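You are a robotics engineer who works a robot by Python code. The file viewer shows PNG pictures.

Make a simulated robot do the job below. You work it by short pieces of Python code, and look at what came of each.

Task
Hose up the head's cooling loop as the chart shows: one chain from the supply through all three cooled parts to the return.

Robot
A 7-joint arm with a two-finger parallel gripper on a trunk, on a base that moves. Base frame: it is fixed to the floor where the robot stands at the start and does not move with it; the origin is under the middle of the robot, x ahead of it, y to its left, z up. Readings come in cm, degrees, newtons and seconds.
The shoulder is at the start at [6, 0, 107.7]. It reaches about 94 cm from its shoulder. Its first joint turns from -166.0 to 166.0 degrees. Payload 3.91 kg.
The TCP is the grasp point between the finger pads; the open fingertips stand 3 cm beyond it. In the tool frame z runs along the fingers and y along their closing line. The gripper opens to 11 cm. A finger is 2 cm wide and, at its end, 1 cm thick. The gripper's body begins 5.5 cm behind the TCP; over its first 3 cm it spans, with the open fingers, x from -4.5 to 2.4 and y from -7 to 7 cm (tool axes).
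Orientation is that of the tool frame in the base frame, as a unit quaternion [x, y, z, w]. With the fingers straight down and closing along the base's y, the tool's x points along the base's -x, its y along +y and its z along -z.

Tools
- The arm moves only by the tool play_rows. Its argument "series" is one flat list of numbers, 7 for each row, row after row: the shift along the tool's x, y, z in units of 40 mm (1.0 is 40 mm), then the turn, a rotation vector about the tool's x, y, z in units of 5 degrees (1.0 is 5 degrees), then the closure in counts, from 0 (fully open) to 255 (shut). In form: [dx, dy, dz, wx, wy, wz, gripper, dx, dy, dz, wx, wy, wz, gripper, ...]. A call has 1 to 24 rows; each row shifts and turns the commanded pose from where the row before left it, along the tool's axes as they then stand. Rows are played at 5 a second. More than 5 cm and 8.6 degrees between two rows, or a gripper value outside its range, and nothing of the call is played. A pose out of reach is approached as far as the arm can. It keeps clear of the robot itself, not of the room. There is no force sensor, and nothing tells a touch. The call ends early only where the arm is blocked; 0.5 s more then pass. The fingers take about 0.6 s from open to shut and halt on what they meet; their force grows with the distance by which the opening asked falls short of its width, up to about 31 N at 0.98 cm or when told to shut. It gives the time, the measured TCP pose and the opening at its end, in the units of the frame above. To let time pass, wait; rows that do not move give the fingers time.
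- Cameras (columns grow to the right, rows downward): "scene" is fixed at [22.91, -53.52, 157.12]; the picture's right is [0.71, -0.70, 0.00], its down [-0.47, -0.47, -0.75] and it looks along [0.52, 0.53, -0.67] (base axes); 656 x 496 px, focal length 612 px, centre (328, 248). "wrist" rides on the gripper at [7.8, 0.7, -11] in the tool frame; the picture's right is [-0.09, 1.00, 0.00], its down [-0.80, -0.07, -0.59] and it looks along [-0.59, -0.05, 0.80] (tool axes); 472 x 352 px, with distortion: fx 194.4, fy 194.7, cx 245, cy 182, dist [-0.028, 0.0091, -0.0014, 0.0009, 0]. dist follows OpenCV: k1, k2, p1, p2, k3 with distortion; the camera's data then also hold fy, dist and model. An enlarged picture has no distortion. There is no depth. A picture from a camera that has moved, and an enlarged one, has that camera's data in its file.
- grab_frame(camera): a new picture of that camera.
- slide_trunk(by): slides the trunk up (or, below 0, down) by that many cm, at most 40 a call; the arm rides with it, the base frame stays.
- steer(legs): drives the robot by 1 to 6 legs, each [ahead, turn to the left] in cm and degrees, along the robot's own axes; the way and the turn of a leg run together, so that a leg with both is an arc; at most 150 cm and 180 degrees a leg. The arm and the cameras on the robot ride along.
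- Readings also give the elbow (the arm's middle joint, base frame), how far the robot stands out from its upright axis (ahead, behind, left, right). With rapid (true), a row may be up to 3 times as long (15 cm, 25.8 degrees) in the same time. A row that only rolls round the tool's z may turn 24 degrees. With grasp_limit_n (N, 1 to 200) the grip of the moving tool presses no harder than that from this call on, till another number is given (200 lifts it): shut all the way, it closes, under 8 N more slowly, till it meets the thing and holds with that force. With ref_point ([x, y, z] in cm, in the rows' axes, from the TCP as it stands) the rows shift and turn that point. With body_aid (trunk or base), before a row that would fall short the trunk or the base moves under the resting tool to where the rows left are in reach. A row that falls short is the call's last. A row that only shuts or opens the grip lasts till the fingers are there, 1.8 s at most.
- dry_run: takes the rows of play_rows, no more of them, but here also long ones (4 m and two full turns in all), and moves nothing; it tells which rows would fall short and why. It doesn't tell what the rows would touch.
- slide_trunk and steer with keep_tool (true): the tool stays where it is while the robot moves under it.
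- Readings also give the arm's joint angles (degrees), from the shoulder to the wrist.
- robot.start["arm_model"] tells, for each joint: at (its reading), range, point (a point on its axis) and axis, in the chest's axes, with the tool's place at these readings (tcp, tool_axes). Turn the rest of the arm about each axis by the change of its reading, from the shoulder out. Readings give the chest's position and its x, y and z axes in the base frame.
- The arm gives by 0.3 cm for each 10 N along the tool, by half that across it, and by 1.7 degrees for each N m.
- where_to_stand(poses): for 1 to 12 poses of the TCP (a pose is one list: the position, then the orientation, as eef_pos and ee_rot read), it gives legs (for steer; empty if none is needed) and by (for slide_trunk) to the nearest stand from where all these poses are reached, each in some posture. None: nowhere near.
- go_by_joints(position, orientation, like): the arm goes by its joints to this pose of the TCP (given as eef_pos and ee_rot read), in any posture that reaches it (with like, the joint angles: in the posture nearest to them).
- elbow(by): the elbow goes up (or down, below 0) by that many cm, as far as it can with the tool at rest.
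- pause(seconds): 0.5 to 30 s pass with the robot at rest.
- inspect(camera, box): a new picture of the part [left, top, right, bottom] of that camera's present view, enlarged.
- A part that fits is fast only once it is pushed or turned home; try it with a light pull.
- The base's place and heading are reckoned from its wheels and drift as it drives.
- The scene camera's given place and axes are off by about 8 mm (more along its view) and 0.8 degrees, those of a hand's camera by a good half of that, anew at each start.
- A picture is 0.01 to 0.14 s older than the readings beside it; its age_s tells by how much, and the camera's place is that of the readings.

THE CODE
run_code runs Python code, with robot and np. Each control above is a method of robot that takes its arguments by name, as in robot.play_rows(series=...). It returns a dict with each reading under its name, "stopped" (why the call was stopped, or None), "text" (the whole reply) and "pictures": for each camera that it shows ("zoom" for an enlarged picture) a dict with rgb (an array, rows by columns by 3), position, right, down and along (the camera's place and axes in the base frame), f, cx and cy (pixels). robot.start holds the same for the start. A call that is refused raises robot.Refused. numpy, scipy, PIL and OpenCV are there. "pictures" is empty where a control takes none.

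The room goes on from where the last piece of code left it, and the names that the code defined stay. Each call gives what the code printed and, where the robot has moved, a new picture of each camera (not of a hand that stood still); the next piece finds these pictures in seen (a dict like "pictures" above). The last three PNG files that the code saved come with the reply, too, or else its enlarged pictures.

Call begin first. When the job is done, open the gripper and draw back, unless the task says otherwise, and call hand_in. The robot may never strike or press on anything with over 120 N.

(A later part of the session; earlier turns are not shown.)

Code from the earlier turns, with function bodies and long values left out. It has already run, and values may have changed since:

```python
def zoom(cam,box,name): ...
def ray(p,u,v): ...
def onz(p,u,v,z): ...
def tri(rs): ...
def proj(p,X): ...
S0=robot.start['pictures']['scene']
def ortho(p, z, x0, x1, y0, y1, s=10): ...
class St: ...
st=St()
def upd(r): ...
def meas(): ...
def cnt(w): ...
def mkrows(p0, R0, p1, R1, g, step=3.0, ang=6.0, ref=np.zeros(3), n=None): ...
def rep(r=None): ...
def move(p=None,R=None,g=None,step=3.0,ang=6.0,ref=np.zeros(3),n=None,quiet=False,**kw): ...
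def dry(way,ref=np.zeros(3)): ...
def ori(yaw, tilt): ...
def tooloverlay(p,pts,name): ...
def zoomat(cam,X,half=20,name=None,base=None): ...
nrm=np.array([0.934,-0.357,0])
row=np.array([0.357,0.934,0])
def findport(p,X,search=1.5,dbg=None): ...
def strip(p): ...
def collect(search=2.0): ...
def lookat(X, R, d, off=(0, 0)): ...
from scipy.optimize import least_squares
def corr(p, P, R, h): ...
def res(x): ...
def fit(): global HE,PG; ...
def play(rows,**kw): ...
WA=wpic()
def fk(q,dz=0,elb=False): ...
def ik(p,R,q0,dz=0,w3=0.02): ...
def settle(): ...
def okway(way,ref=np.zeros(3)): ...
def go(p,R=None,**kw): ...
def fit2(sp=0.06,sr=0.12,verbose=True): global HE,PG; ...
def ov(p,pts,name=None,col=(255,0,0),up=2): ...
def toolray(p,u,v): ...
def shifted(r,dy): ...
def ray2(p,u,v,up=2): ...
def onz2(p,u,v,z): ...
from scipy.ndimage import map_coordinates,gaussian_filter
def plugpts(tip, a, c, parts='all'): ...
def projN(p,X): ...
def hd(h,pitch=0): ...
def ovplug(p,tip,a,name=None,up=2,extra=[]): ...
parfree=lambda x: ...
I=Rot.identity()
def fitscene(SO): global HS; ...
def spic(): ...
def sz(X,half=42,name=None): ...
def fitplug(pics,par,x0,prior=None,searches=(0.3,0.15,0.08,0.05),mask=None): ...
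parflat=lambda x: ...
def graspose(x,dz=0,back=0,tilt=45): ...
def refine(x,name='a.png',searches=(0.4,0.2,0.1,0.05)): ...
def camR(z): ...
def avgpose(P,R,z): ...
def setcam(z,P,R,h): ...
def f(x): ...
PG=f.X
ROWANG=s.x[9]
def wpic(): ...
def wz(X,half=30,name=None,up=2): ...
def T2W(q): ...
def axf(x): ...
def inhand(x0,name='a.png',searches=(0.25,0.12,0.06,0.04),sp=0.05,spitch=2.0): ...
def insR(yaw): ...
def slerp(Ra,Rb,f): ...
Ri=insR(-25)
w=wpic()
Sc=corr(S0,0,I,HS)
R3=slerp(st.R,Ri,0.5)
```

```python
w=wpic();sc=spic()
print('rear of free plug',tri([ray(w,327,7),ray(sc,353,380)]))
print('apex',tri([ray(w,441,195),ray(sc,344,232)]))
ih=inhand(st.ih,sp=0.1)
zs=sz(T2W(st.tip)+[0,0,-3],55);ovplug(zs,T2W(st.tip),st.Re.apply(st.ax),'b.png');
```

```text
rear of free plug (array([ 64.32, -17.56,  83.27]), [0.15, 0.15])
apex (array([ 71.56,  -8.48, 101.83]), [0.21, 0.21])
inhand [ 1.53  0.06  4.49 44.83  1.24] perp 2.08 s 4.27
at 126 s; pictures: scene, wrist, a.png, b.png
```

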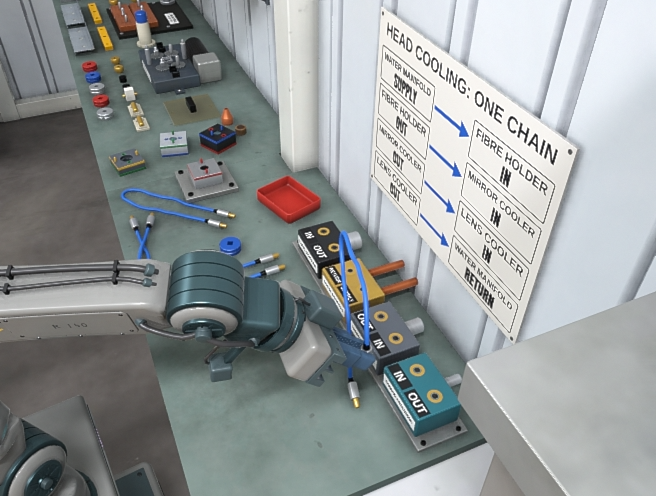

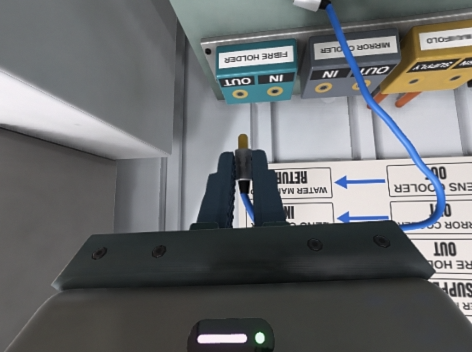

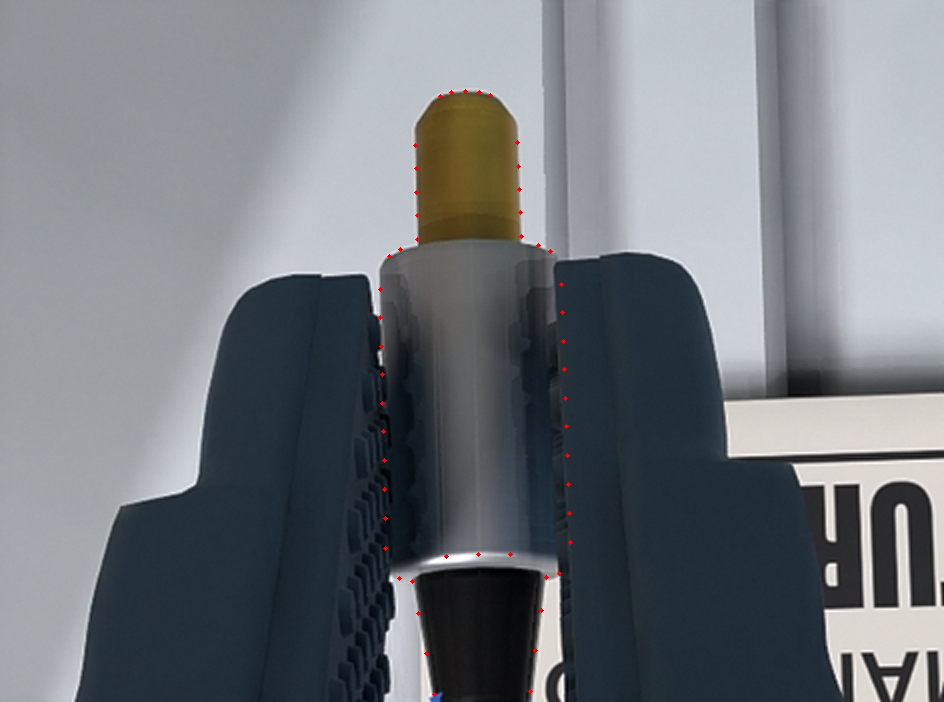

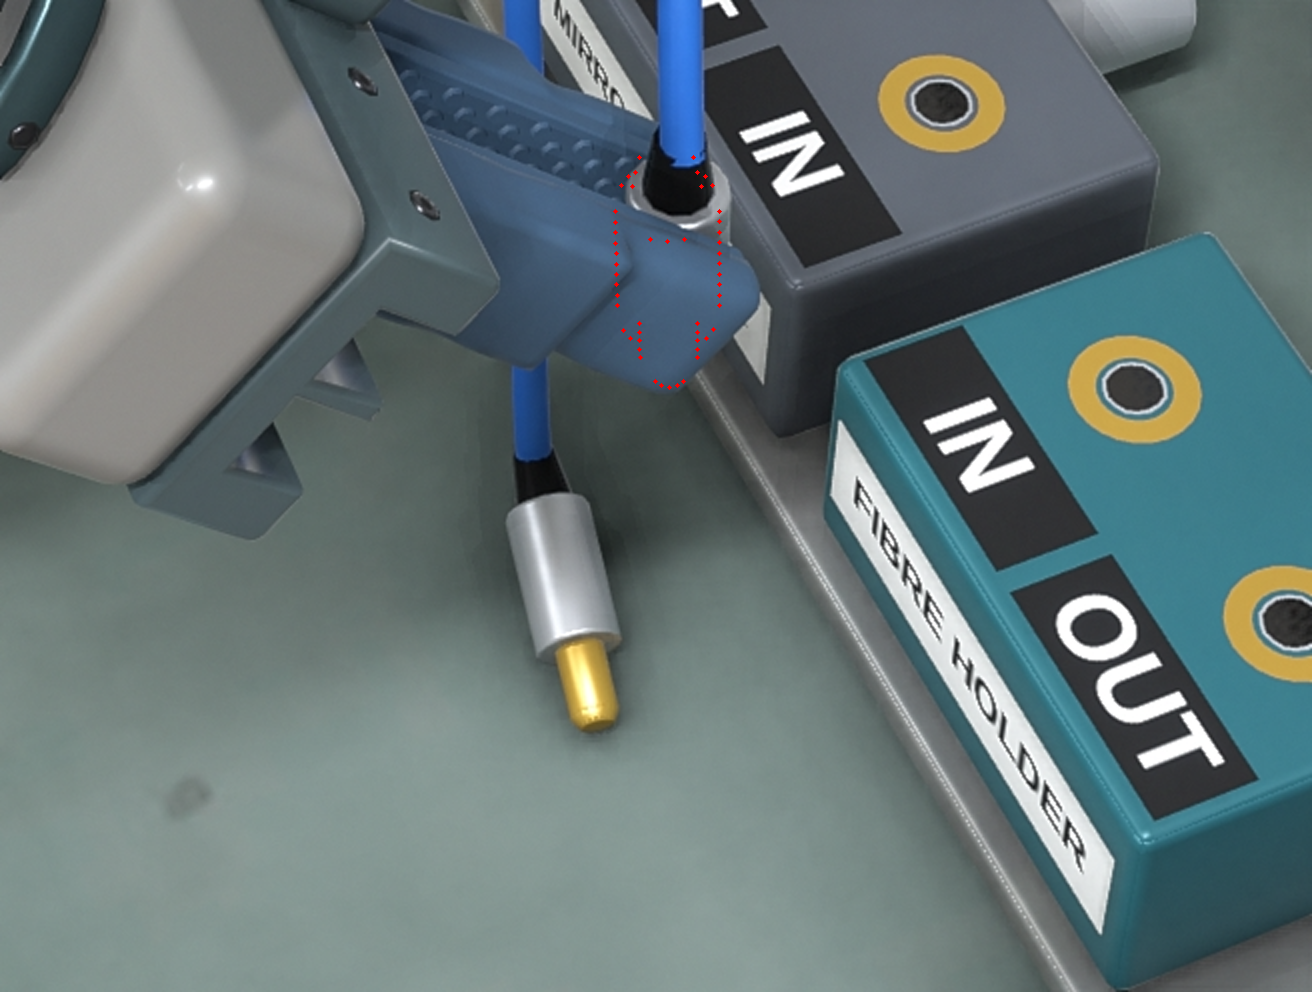

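```python
st.ih=np.array([1.56,0.07,4.43,46.0,1.0]);st.tip=st.ih[:3].copy();st.ax=axf(st.ih)
def got(tip,R=None,**kw): return go(tip,R,ref=st.tip,**kw)
got([50,-21,97],insR(0),step=1.5,ang=4);settle()
sz(np.array([58,-15,90]),130,'a.png')
got([50,-21,90],insR(0),step=1.0,ang=4);settle()
sz(np.array([58,-15,90]),130,'b.png');
```

```text
t 127.4 p [ 47.98 -21.08 101.12] err [ 0.08 -0.08 -0.08] rerr [-0.38 -0.16  0.04] open 1.22 q [-37.8, -28.9, -63.1, 92.7, 4.8, 65.2, -46.3] elb [8.92, 3.14, 105.8] stop None
t 129.9 p [ 47.85 -20.94  94.03] err [-0.05  0.06 -0.17] rerr [-0.44 -0.16 -0.11] open 1.22 q [-36.4, -32.0, -64.5, 104.7, 3.6, 55.3, -49.6] elb [7.05, 2.51, 104.94] stop None
at 130 s; pictures: scene, wrist, a.png, b.png
```

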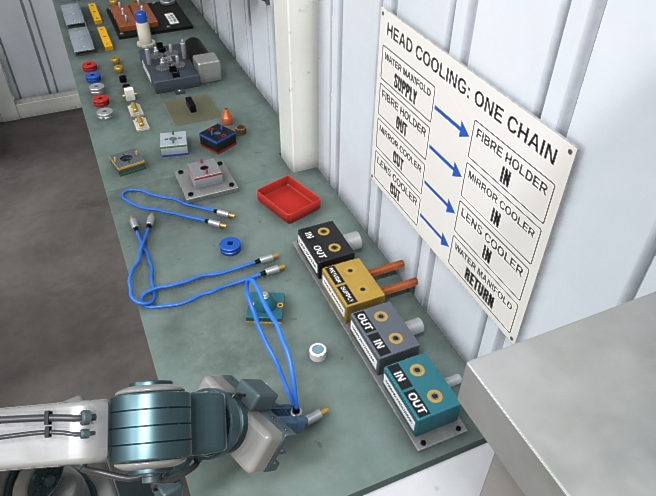

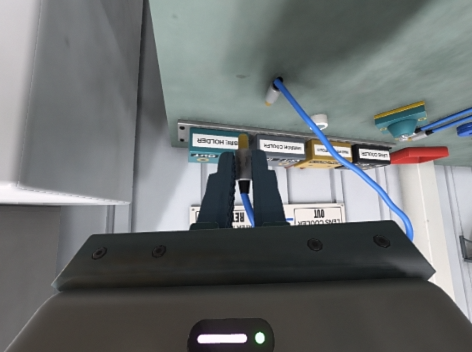

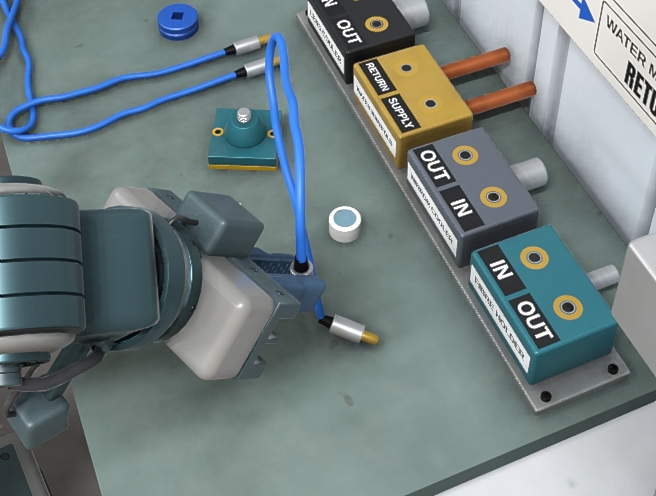

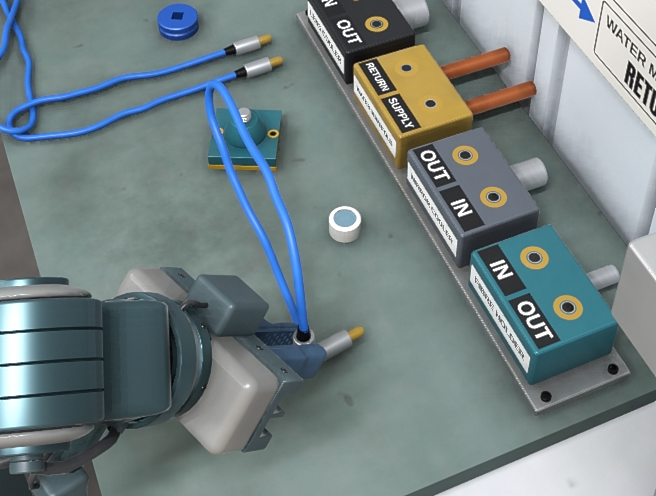

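```python
got([57,-23,90],insR(-25),step=1.5,ang=4)
got(PG['FO']+[0,0,2.0],insR(-25),step=1.2);settle()
sz(np.array([64,-20,90]),100,'b.png');
wz(PG['FO']+[0,0,1.5],36,'a.png');
```

```text
t 134.5 p [ 55.07 -22.18  94.11] err [-0.03 -0.07 -0.09] rerr [-0.37  0.19  0.2 ] open 1.22 q [-25.3, -14.9, -55.0, 105.9, 5.4, 39.3, -26.6] elb [16.3, 8.27, 109.3] stop None
t 137.2 p [ 66.13 -28.61  93.4 ] err [-0.06 -0.22  0.12] rerr [-0.37  0.19  0.2 ] open 1.22 q [-16.0, 20.2, -67.6, 86.9, 54.3, 52.8, -55.7] elb [37.8, 9.78, 106.51] stop None
at 138 s; pictures: scene, wrist, b.png, a.png
```

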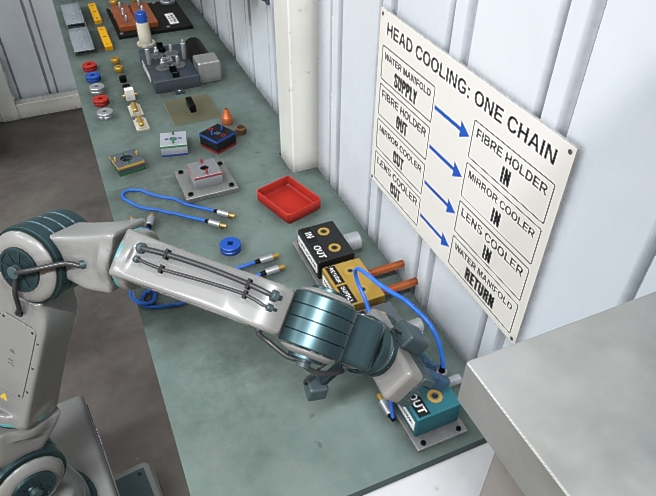

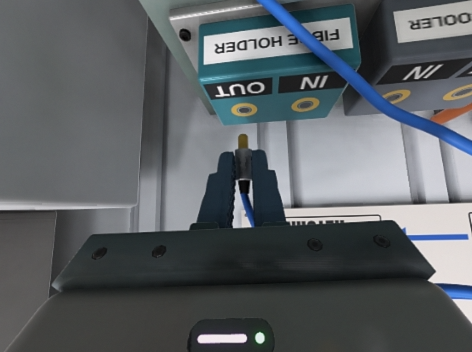

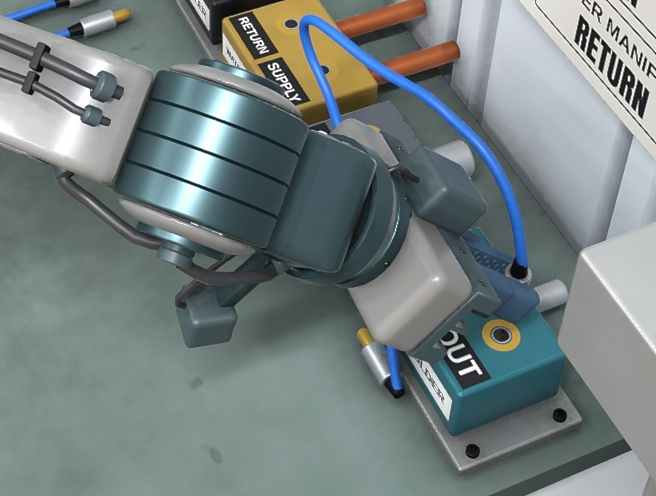

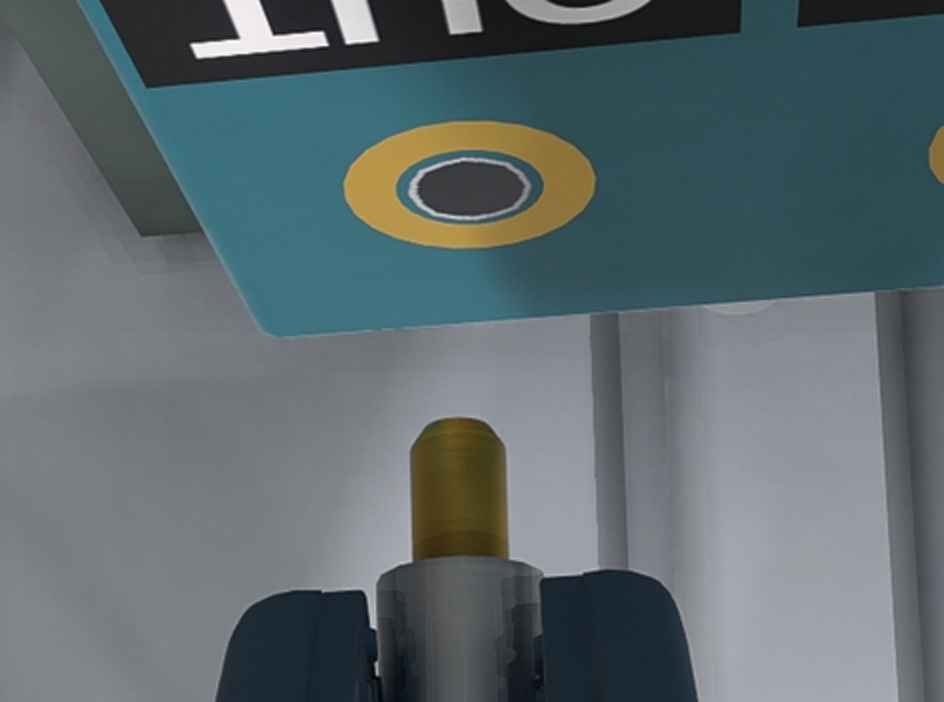

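```python
def fitring(p,X0,r=1.0,free='xyr',searches=(0.3,0.12,0.05),skip=None):
    g=[gaussian_filter(p['rgb'][...,k].astype(float),0.8) for k in range(3)]
    an=np.radians(np.arange(0,360,7.5));D_=np.stack([np.cos(an),np.sin(an),0*an],1)
    x=np.r_[X0,r];idx=['xyzr'.index(c) for c in free]
    for sr in searches:
        ts=np.arange(-sr,sr+1e-6,0.005)
        E=[];Wt=[]
        for d in D_:
            u0=proj(p,x[:3]+d*x[3]);u1=proj(p,x[:3]+d*(x[3]+0.05));S=u0+(u1-u0)[None]*ts[:,None]/0.05
            V=np.stack([map_coordinates(k,[S[:,1],S[:,0]],order=1,mode='nearest') for k in g],-1)
            y=(V[:,0]+V[:,1])/2-V[:,2]
            Dd=(y[:-4]-y[4:]);j=(Dd*np.exp(-0.5*(ts[2:-2]/sr)**2)).argmax();E.append(S[j+2]);Wt.append(np.clip(Dd[j]/2,0,1))
        rays=[ray(p,*e) for e in E];Wt=np.array(Wt)
        def f(v):
            y=x.copy();y[idx]=v
            return np.array([np.linalg.norm((o+d*(y[2]-o[2])/d[2]-y[:3])[:2])-y[3] for o,d in rays])*Wt/0.015
        s=least_squares(f,x[idx],loss='cauchy');x[idx]=s.x
    return x,np.median(np.abs(s.fun))*0.015
def align(k,name='a.png'):
    settle();z=wz(PG[k]+[0,0,1.2],36)
    x,e=fitring(z,PG[k]);tip=T2W(st.tip)
    print('port',x,'e',round(e,3),'vs PG',x[:3]-PG[k],'tip',tip,'tip-port',tip-x[:3],'n,row',(tip-x[:3])@nrm,(tip-x[:3])@row)
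    an=np.radians(np.arange(0,360,15))
    ovplug(z,tip,st.Re.apply(st.ax),name,extra=[x[:3]+x[3]*np.array([np.cos(a),np.sin(a),0]) for a in an]+[np.r_[tip[:2],x[2]]])
    return x,tip
nrm=hd(ROWANG-90);row=hd(ROWANG)
x,tip=align('FO')
zs=sz(PG['FO']+[0,0,3],42);ovplug(zs,T2W(st.tip),st.Re.apply(st.ax),'b.png',extra=[PG['FO']]);print(fitring(zs,PG['FO']))
```

```text
port [ 68.14 -29.34  87.08   1.05] e 0.001 vs PG [ 0.05 -0.06  0.  ] tip [ 68.09 -29.47  89.16] tip-port [-0.06 -0.14  2.08] n,row -0.002935518300449433 -0.14757677439458838
(array([ 68.09, -29.28,  87.08,   1.05]), np.float64(0.0030063226785603803))
at 138 s; pictures: scene, wrist, a.png, b.png
```

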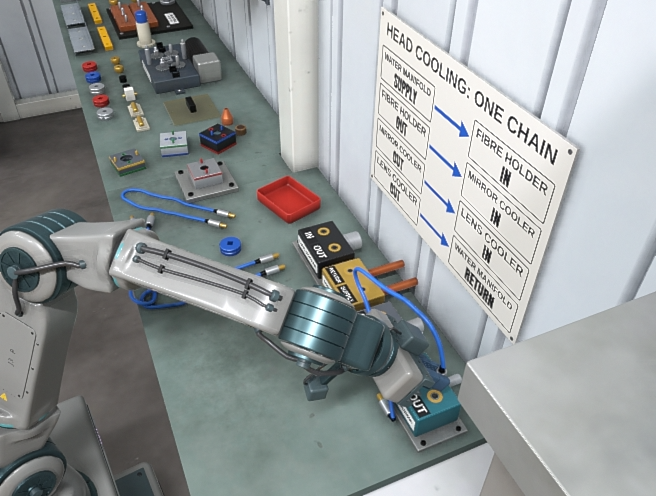

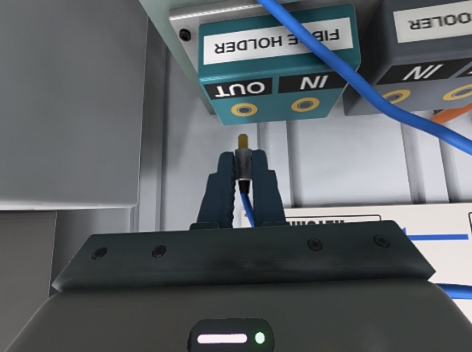

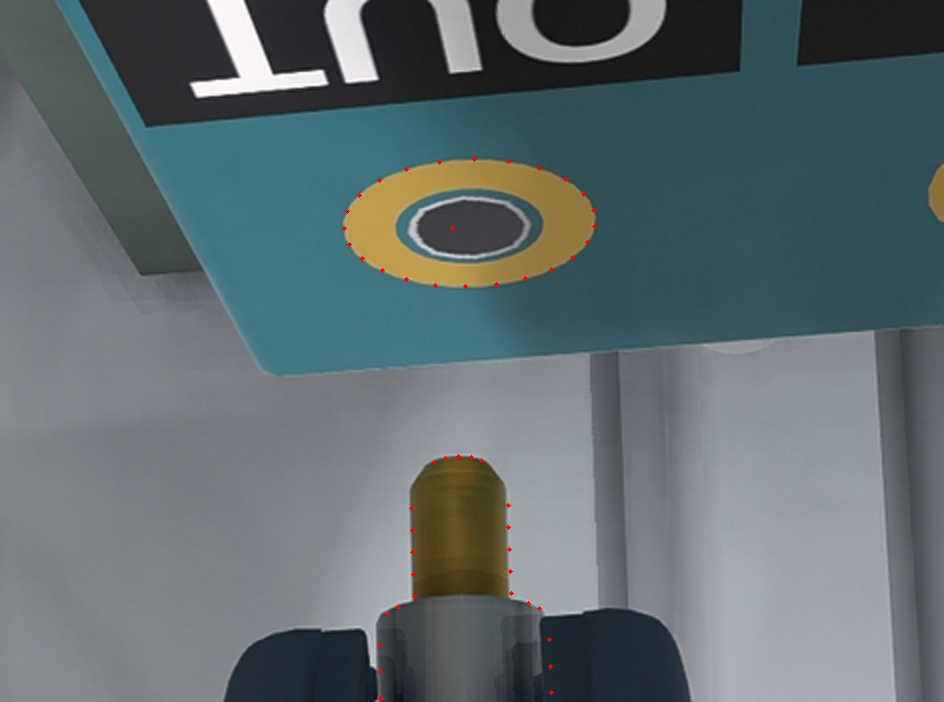

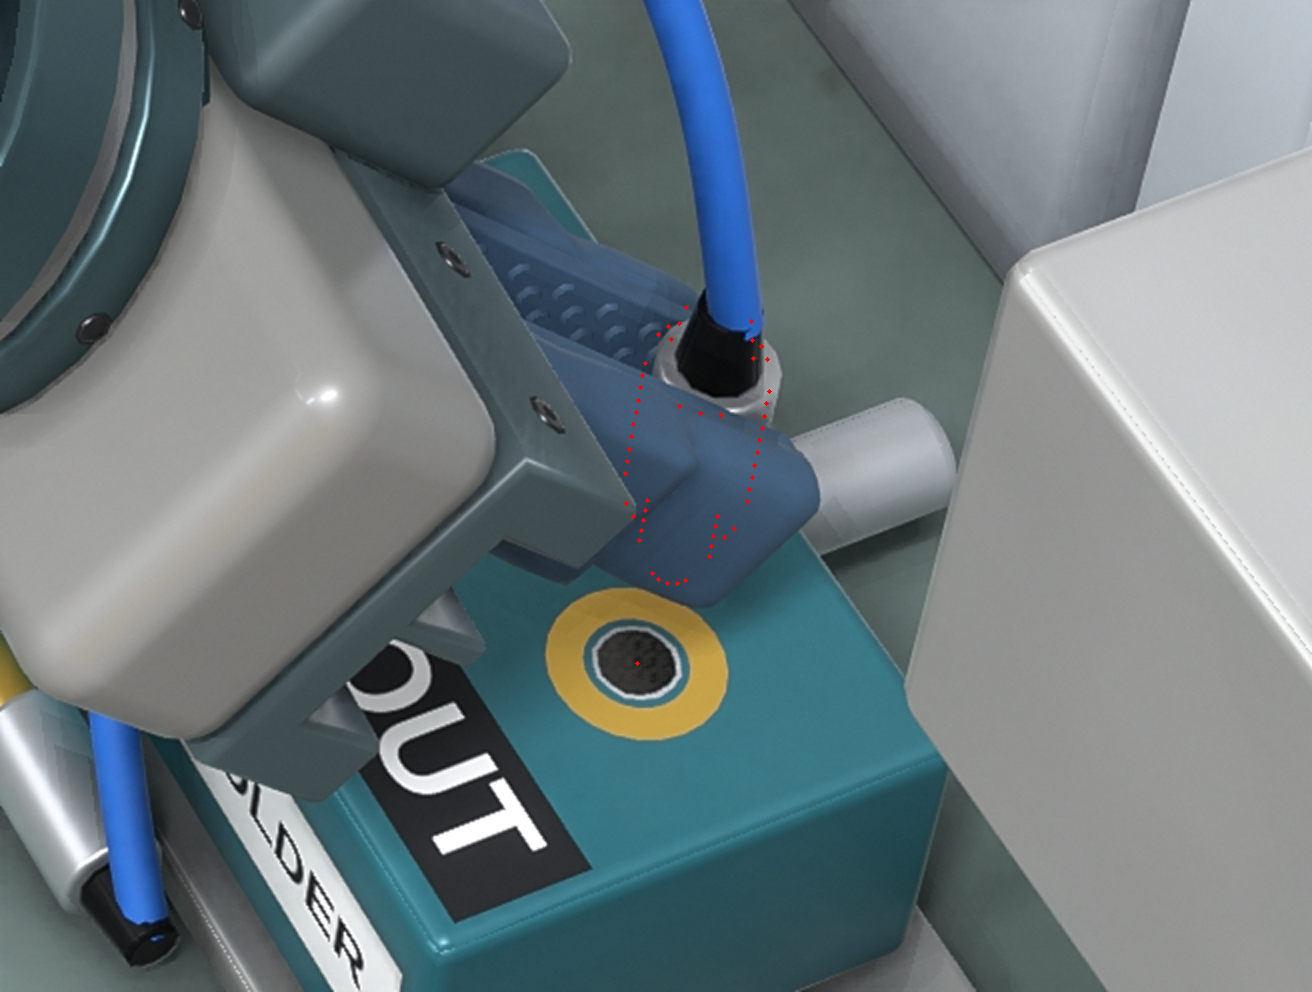

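```python
move(st.p+row*0.15-nrm*0.04+[0,0,-1.6],step=0.6)
x,tip=align('FO')
d=tip-x[:3]
move(st.p-np.r_[d[:2],0]-nrm*0.04,quiet=True)
def push(steps,dz=0.3,lim=0.45):
    for i in range(steps):
        move(st.p+[0,0,-dz],quiet=True);settle();wpic()
        e=st.Pe-st.p;t=T2W(st.tip)
        print('cmd tip z %.2f'%((st.p+st.R.apply(st.tip))[2]-87.08),'tip z %.2f'%(t[2]-87.08),'err n,row,z',np.array([e@nrm,e@row,e[2]]),'rerr',np.degrees((st.Re*st.R.inv()).as_rotvec()),st.r['opening'])
        if e[2]>lim: break
push(4)
z=wz(PG['FO']+[0,0,1.2],36);ovplug(z,T2W(st.tip),st.Re.apply(st.ax),'b.png');
```

```text
t 139.0 p [ 66.25 -28.36  91.64] err [ 0.04 -0.13 -0.04] rerr [-0.37  0.19  0.2 ] open 1.22 q [-16.4, 19.9, -66.7, 89.8, 55.2, 50.2, -57.6] elb [37.62, 9.82, 106.96] stop None
port [ 68.08 -29.33  87.08   1.04] e 0.0 vs PG [-0.02 -0.05  0.  ] tip [ 68.14 -29.34  87.41] tip-port [ 0.07 -0.01  0.33] n,row 0.06483198096544403 0.017523424884924973
cmd tip z 0.10 tip z 0.23 err n,row,z [-0.05 -0.09  0.13] rerr [-0.37  0.16  0.19] 1.21
cmd tip z -0.20 tip z -0.12 err n,row,z [0.04 0.01 0.08] rerr [-0.56  0.08  0.11] 1.22
cmd tip z -0.50 tip z -0.36 err n,row,z [ 0.02 -0.09  0.12] rerr [-0.62 -0.15  0.04] 1.22
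cmd tip z -0.80 tip z -0.61 err n,row,z [-0.05 -0.13  0.18] rerr [-0.53  0.01  0.27] 1.22
at 144 s; pictures: scene, wrist, a.png, b.png
```

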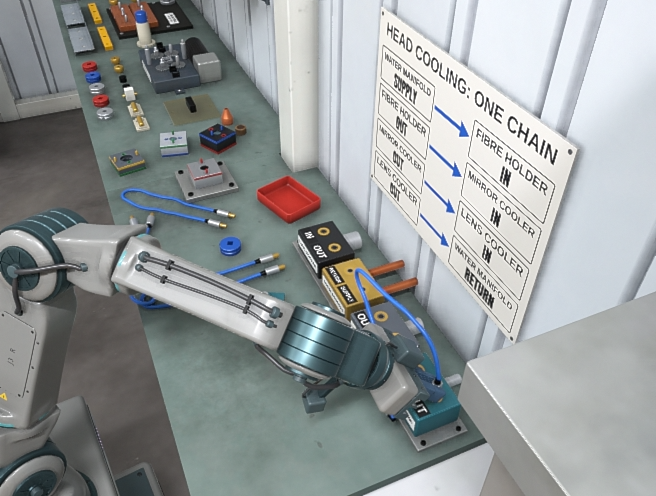

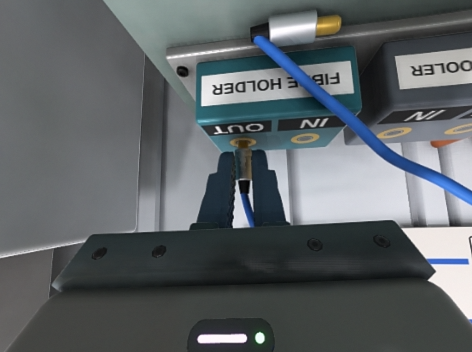

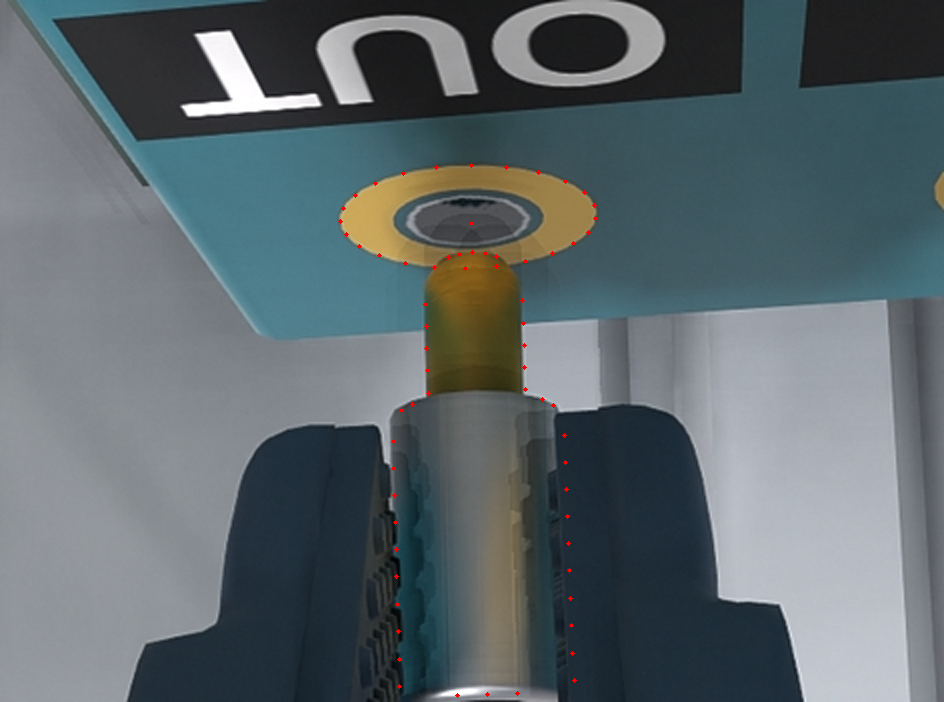

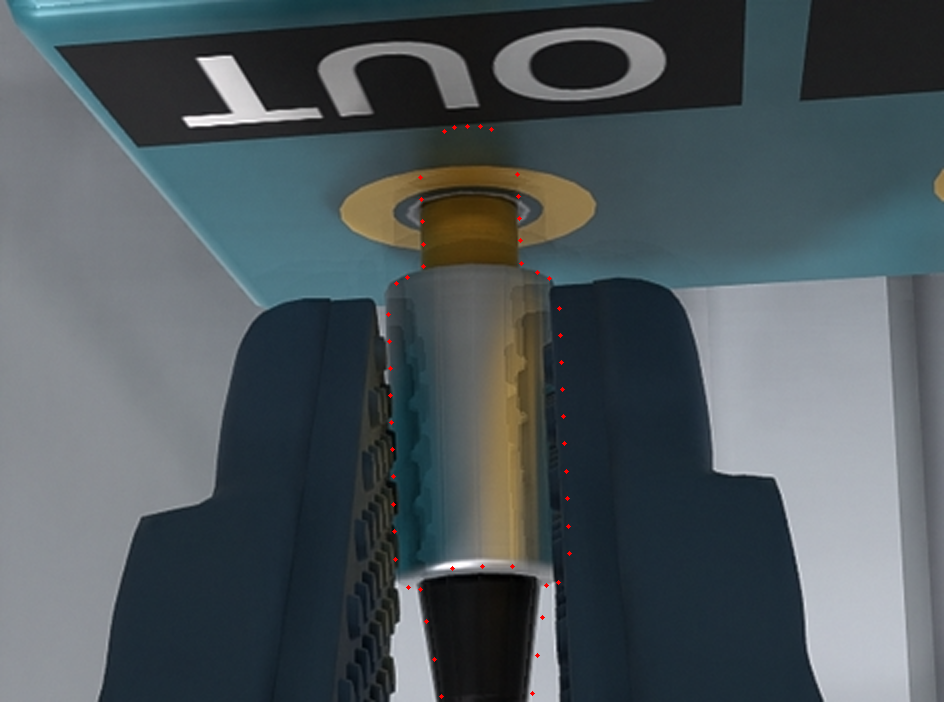

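```python
push(3,0.25,0.5)
z=wz(PG['FO']+[0,0,1.2],36);ovplug(z,T2W(st.tip),st.Re.apply(st.ax),'a.png');
push(2,0.15,0.5)
z=wz(PG['FO']+[0,0,1.2],36);ovplug(z,T2W(st.tip),st.Re.apply(st.ax),'b.png');
```

```text
cmd tip z -1.05 tip z -0.70 err n,row,z [ 0.05 -0.03  0.34] rerr [-0.73 -0.18  0.11] 1.22
cmd tip z -1.30 tip z -0.77 err n,row,z [-0.01 -0.12  0.5 ] rerr [-0.87 -0.51  0.12] 1.22
cmd tip z -1.45 tip z -0.85 err n,row,z [-0.1  -0.1   0.57] rerr [-0.89 -0.57  0.23] 1.22
at 147 s; pictures: scene, wrist, a.png, b.png
```

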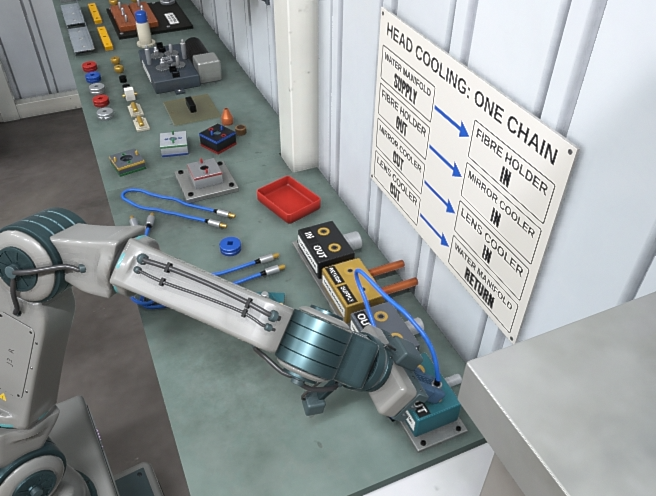

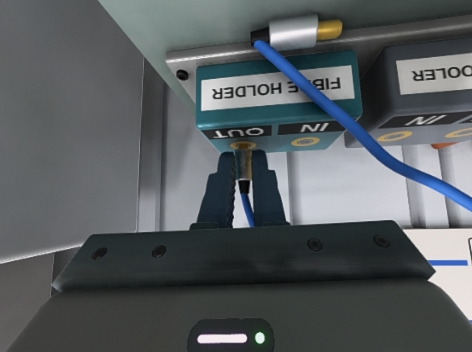

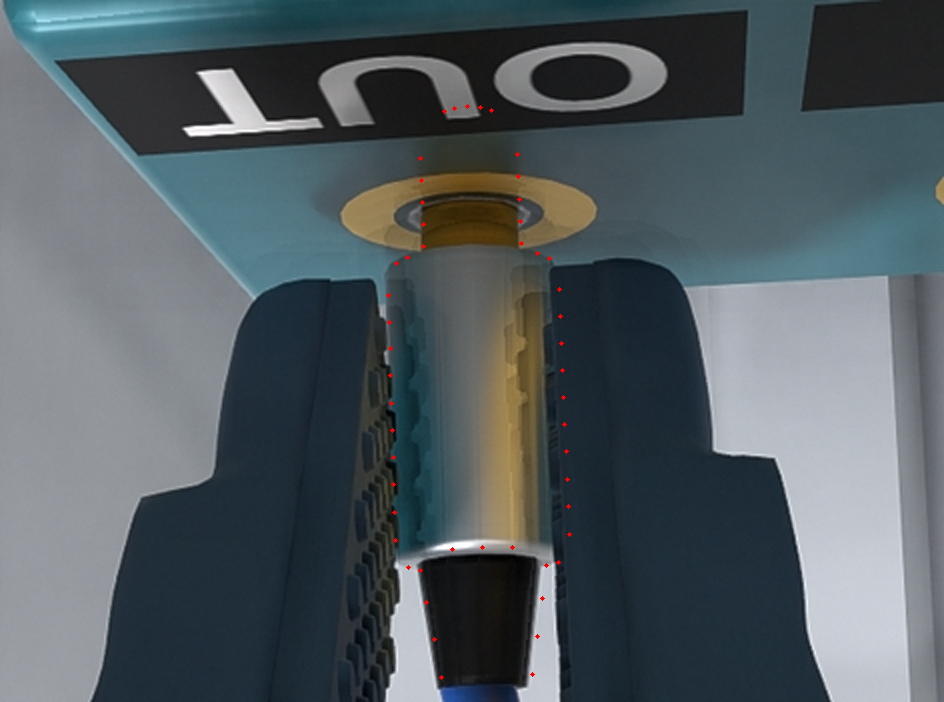

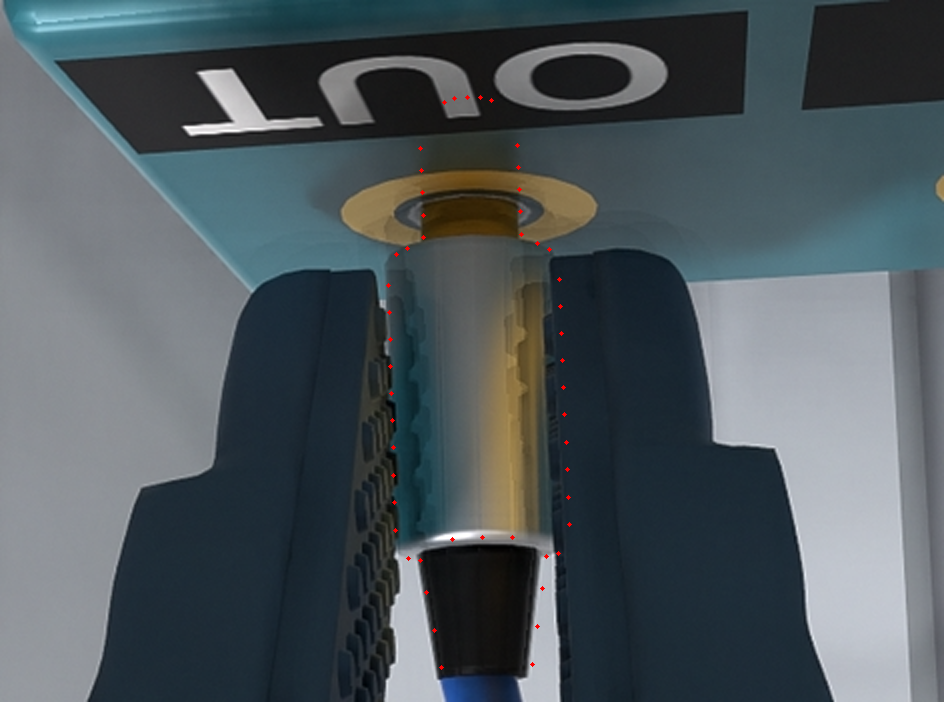

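```python
def depth(k,name=None):
    z=wz(PG[k]+[0,0,1.2],36)
    x,e=fitring(z,PG[k],1.05,'xyz',searches=(0.4,0.2,0.08));tip=T2W(st.tip)
    # depth from the ring's line of sight, taken at the plug's own distance
    o,d=ray(z,*proj(z,x[:3]));t=((tip-o)[:2]@d[:2])/(d[:2]@d[:2]);dep=(o+d*t)[2]-tip[2]
    if name: ovplug(z,tip,st.Re.apply(st.ax),name)
    return dep
print(depth('FO'))
for i in range(4):
    push(1,0.15,1.0);print('   depth',round(depth('FO','a.png'),2))
```

```text
0.9008568664002752
cmd tip z -1.60 tip z -0.83 err n,row,z [ 0.01 -0.15  0.75] rerr [-0.91 -0.41  0.08] 1.22
   depth 0.91
cmd tip z -1.75 tip z -1.20 err n,row,z [ 0.   -0.09  0.53] rerr [-0.81 -0.46  0.09] 1.22
   depth 1.29
cmd tip z -1.90 tip z -1.26 err n,row,z [-0.02 -0.05  0.61] rerr [-0.83 -0.6   0.14] 1.22
   depth 1.32
cmd tip z -2.05 tip z -1.33 err n,row,z [-0.04 -0.14  0.69] rerr [-0.82 -0.73  0.16] 1.22
   depth 1.32
at 151 s; pictures: scene, wrist, a.png
```

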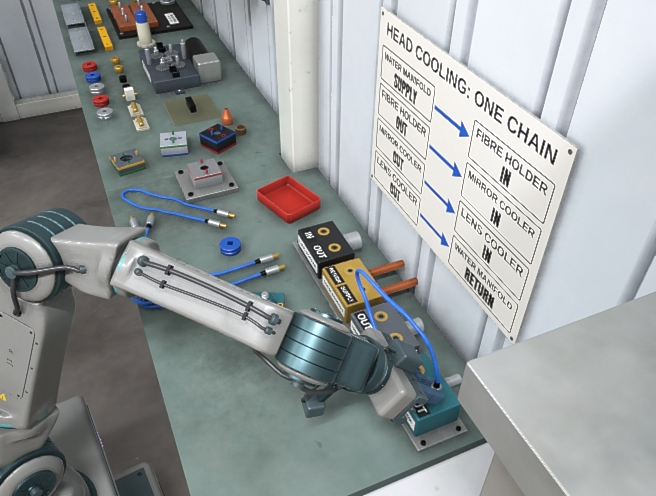

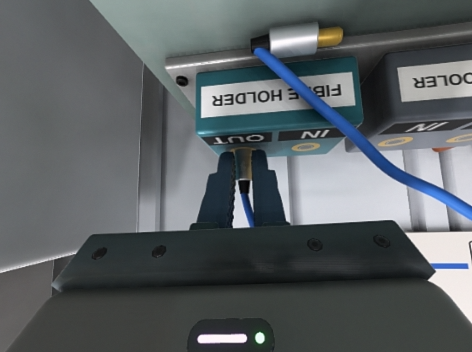

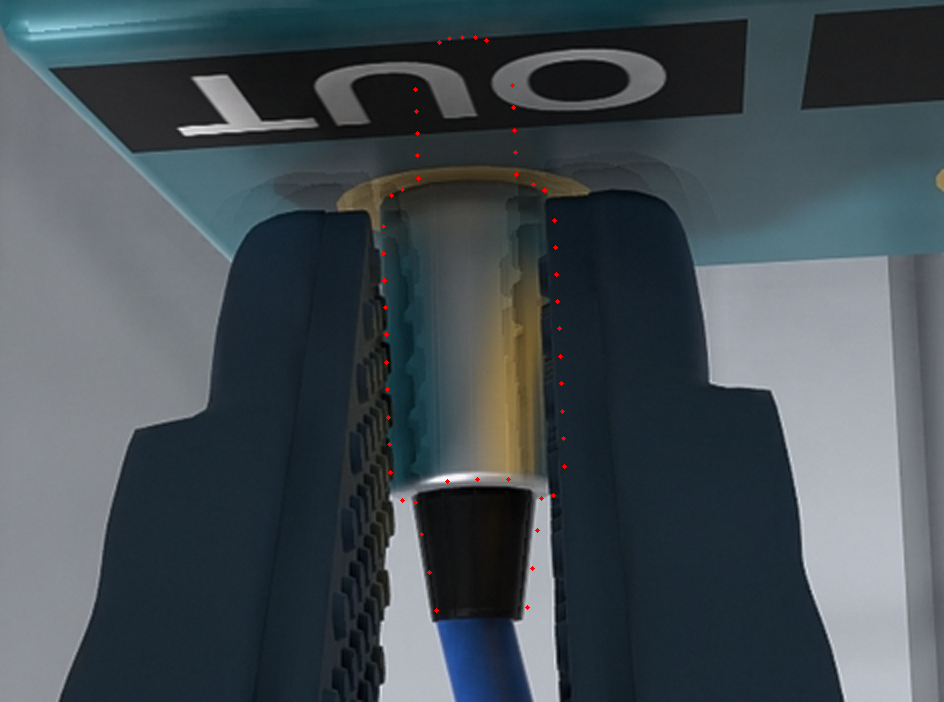

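```python
def cmdtipz(): return (st.p+st.R.apply(st.tip))[2]-87.08
def tug(k,up=0.25):
    move(st.p+[0,0,-1.38-cmdtipz()],quiet=True)
    push(1,-up);d=depth(k,'a.png');print('depth under pull',round(d,2))
    move(st.p+[0,0,-up-0.05],quiet=True);return d
def release(w=2.6,back=5):
    move(g=cnt(w),quiet=True)
    move(st.p+st.R.apply([0,0,-back])+[0,0,0.5],step=1.5)
d=tug('FO')
if d>1.2:
    release()
    go(st.p+[-6,3,5]);settle()
    sz(np.array([66,-20,88]),90,'b.png')
```

```text
cmd tip z -1.13 tip z -1.32 err n,row,z [ 0.04 -0.03 -0.17] rerr [-0.04  0.61  0.04] 1.22
depth under pull 1.33
t 154.8 p [ 62.85 -26.57  93.74] err [-0.02  0.07 -0.08] rerr [-0.33  0.18  0.1 ] open 2.59 q [-25.2, 13.5, -73.6, 92.9, 48.1, 49.9, -54.6] elb [33.57, 11.42, 108.47] stop None
t 155.9 p [ 56.68 -23.32  98.98] err [-0.19  0.32  0.16] rerr [-0.21 -0.    0.03] open 2.59 q [-34.5, -11.9, -63.6, 94.9, 6.3, 46.8, -25.4] elb [18.4, 7.65, 109.25] stop None
at 156 s; pictures: scene, wrist, a.png, b.png
```

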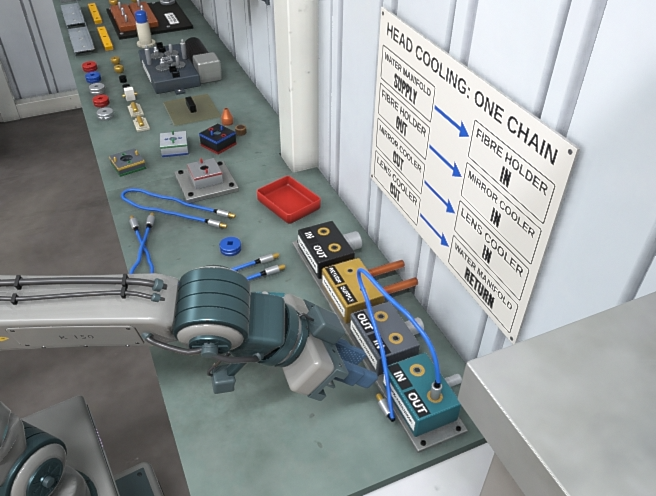

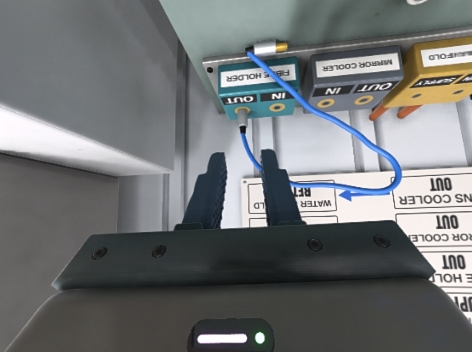

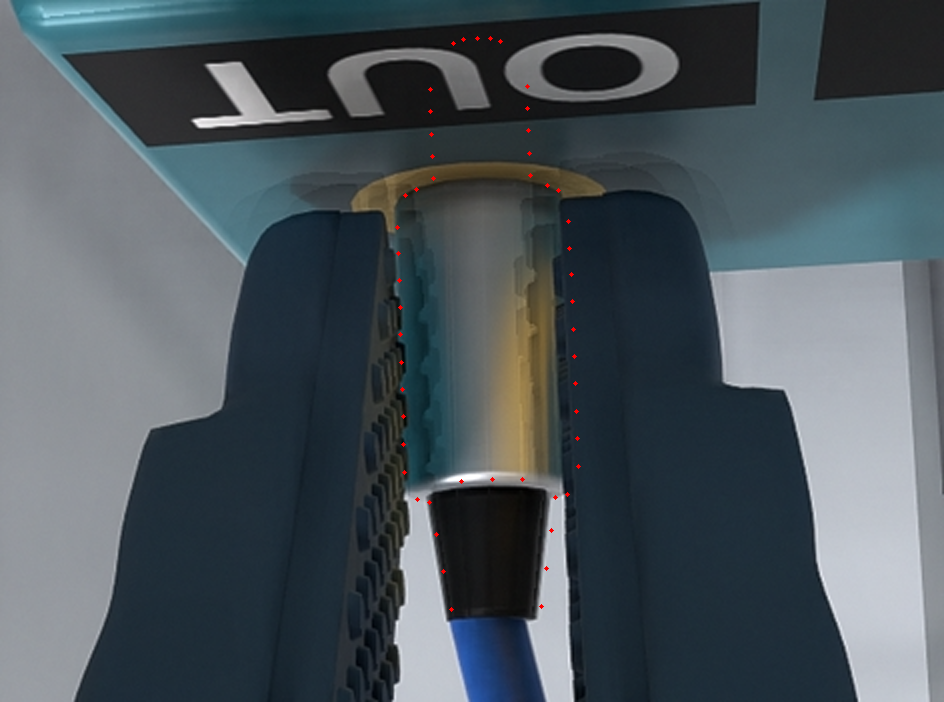

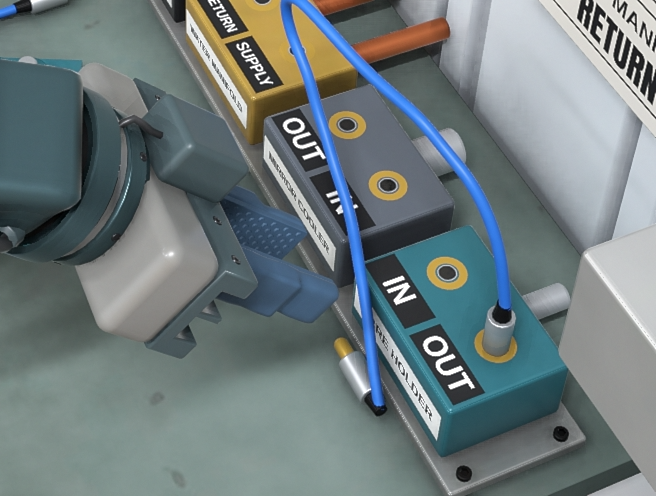

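```python
from scipy.interpolate import splprep,splev
def blue(p):
    im=p['rgb'].astype(float);return ((im[...,2]-im[...,0])>0.45*im[...,2])&((im[...,2]-im[...,1])>0.25*im[...,2])&(im[...,2]>70)
def snap(p,pts,n=60,w=None):
    pts=np.array(pts,float);tck,_=splprep(pts.T,s=0,k=min(3,len(pts)-1));u=np.linspace(0,1,n)
    C=np.array(splev(u,tck)).T;T=np.array(splev(u,tck,der=1)).T;T/=np.linalg.norm(T,axis=1)[:,None];N=np.c_[-T[:,1],T[:,0]]
    m=blue(p).astype(float);w=w or 12;ts=np.arange(-w,w+.1,0.5);out=[]
    for c,nn in zip(C,N):
        S=c+ts[:,None]*nn;v=map_coordinates(m,[S[:,1],S[:,0]],order=1)
        out.append(c+nn*((v*ts).sum()/v.sum() if v.sum()>1 else 0))
    return np.array(out)
def curve3(pa,A,pb,B):
    Bd=np.array(splev(np.linspace(0,1,400),splprep(B.T,s=len(B)*0.3,k=3)[0])).T
    rb=[ray(pb,*b) for b in Bd];ob=rb[0][0];Db=np.array([r[1] for r in rb]);out=[]
    for a in A:
        o,d=ray(pa,*a);nn=np.cross(d,ob-o);nn/=np.linalg.norm(nn);j=np.abs(Db@nn).argmin()
        X,e=tri([(o,d),(ob,Db[j])]);out.append(np.r_[X,e[0]])
    return np.array(out)
def nrz(X): X=np.array(X);return np.array([X[...,:3]@nrm,X[...,:3]@row,X[...,2]]).T
def xyz(n_,r_,z_): return nrm*n_+row*r_+np.array([0,0,z_])
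w=wpic();sc=sz(np.array([66,-20,88]),90)
A=snap(w,[(252,55),(275,79),(306,107),(345,128),(385,155),(398,178)],24,5)
B=snap(sc,[(378,405),(366,320),(352,230),(328,140),(305,70),(288,10)],40,12)
C=curve3(w,A,sc,B);L=np.r_[0,np.cumsum(np.linalg.norm(np.diff(C[:,:3],axis=0),axis=1))]
print(np.c_[L,nrz(C),C[:,3]])
print({k:nrz(PG[k]) for k in ['FO','FI','MI']})
ov(w,C[:,:3],'a.png');
```

```text
[[ 0.   68.71 -1.   83.32  0.  ]
 [ 0.98 68.84 -0.35 84.05  0.01]
 [ 1.95 69.08  0.44 84.55  0.  ]
 [ 2.95 69.17  0.98 85.39  0.01]
 [ 3.95 69.36  1.72 86.03  0.01]
 [ 4.91 69.5   2.35 86.74  0.01]
 [ 5.88 69.63  3.02 87.43  0.  ]
 [ 6.82 69.77  3.69 88.08  0.01]
 [ 7.78 69.88  4.37 88.75  0.01]
 [ 8.73 69.95  5.   89.45  0.01]
 [ 9.65 70.08  5.77 89.95  0.01]
 [10.56 70.2   6.57 90.36  0.01]
 [11.5  70.3   7.4  90.79  0.  ]
 [12.44 70.36  8.19 91.29  0.01]
 [13.35 70.37  8.91 91.86  0.01]
 [14.29 70.4   9.67 92.4   0.  ]
 [15.22 70.36 10.29 93.09  0.01]
 [16.12 70.34 10.89 93.76  0.01]
 [17.01 70.33 11.5  94.4   0.01]
 [17.86 70.37 12.22 94.87  0.01]
 [18.71 70.34 12.86 95.43  0.  ]
 [19.56 70.25 13.3  96.15  0.01]
 [20.46 70.11 13.49 97.02  0.01]
 [21.59 69.7  13.02 97.97  0.17]]
{'FO': array([74.07, -2.89, 87.08]), 'FI': array([74.07,  1.91, 87.08]), 'MI': array([74.07,  8.31, 87.08])}
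at 156 s; pictures: a.png
```

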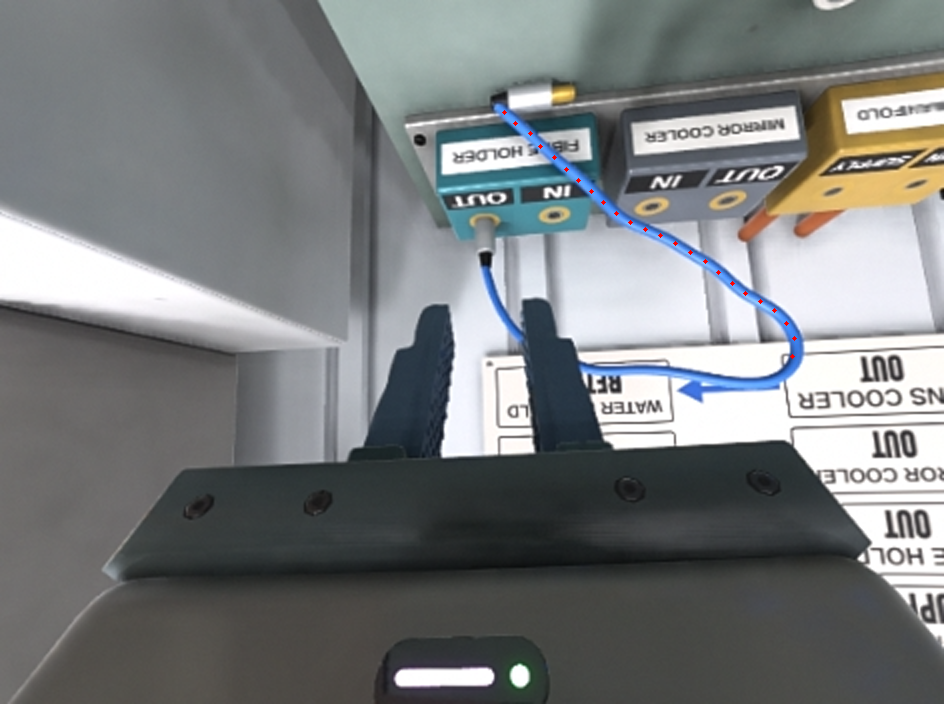

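```python
Sc=corr(S0,0,I,HS)
print('block top corners',[nrz(onz2(w,u,v,87.08)) for u,v in [(437,182),(598,167),(457,239),(590,228)]])
print('plate',[nrz(onz2(w,u,v,82.9)) for u,v in [(405,118),(900,55)]])
print('lens',nrz(onz(Sc,317,350,84)),'teal',[nrz(onz(Sc,u,v,83.8)) for u,v in [(250,292),(284,292),(283,318),(247,318)]],'teal top',tri([ray(Sc,265,294),ray(WA,222,204)]))
print('puck',nrz(onz(Sc,230,243,84)),'tray',[nrz(onz(Sc,u,v,84.5)) for u,v in [(257,192),(290,177),(320,198),(288,215)]],'mount',[nrz(onz(Sc,u,v,83)) for u,v in [(176,172),(224,161),(240,187),(186,199)]])
print('bench edge',[nrz(onz(Sc,u,v,82.25)) for u,v in [(188,490),(120,220),(470,446),(360,494),(318,168)]])
print('plug',nrz(onz2(w,575,91,82.95)),nrz(onz2(w,497,99,82.95)))
```

```text
block top corners [array([68.99, -4.99, 87.08]), array([69.1 ,  4.07, 87.08]), array([76.26, -5.32, 87.08]), array([76.28,  4.57, 87.08])]
plate [array([68.76, -6.84, 82.9 ]), array([68.55, 19.43, 82.9 ])]
lens [63.35 13.31 84.  ] teal [array([57.9 , 29.47, 83.8 ]), array([63.15, 27.16, 83.8 ]), array([60.94, 21.72, 83.8 ]), array([55.61, 24.07, 83.8 ])] teal top (array([64.63,  2.56, 86.36]), [0.0, 0.0])
puck [58.44 42.75 84.  ] tray [array([67.89, 55.07, 84.5 ]), array([75.87, 57.28, 84.5 ]), array([78.73, 48.09, 84.5 ]), array([70.95, 45.58, 84.5 ])] mount [array([54.85, 70.95, 83.  ]), array([65.49, 70.88, 83.  ]), array([65.77, 60.15, 83.  ]), array([54.48, 60.61, 83.  ])]
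bench edge [array([39.72,  0.23, 82.25]), array([41.06, 60.13, 82.25]), array([76.51, -9.12, 82.25]), array([59.79, -9.19, 82.25]), array([83.77, 61.05, 82.25])]
plug [68.28  3.   82.95] [68.18 -1.31 82.95]
at 156 s; pictures: none, as the robot has not moved
```

```python
z=wz(xyz(70,1,86),45)
pts=[xyz(n_,r_,87.08) for n_ in (69,70,71,76,77) for r_ in (-5.3,-0.5,4.3)]
ov(z,pts,'a.png')
zs=sz(xyz(71,1,86),50);ov(zs,pts,'b.png',up=1);
```

```text
at 156 s; pictures: a.png, b.png
```

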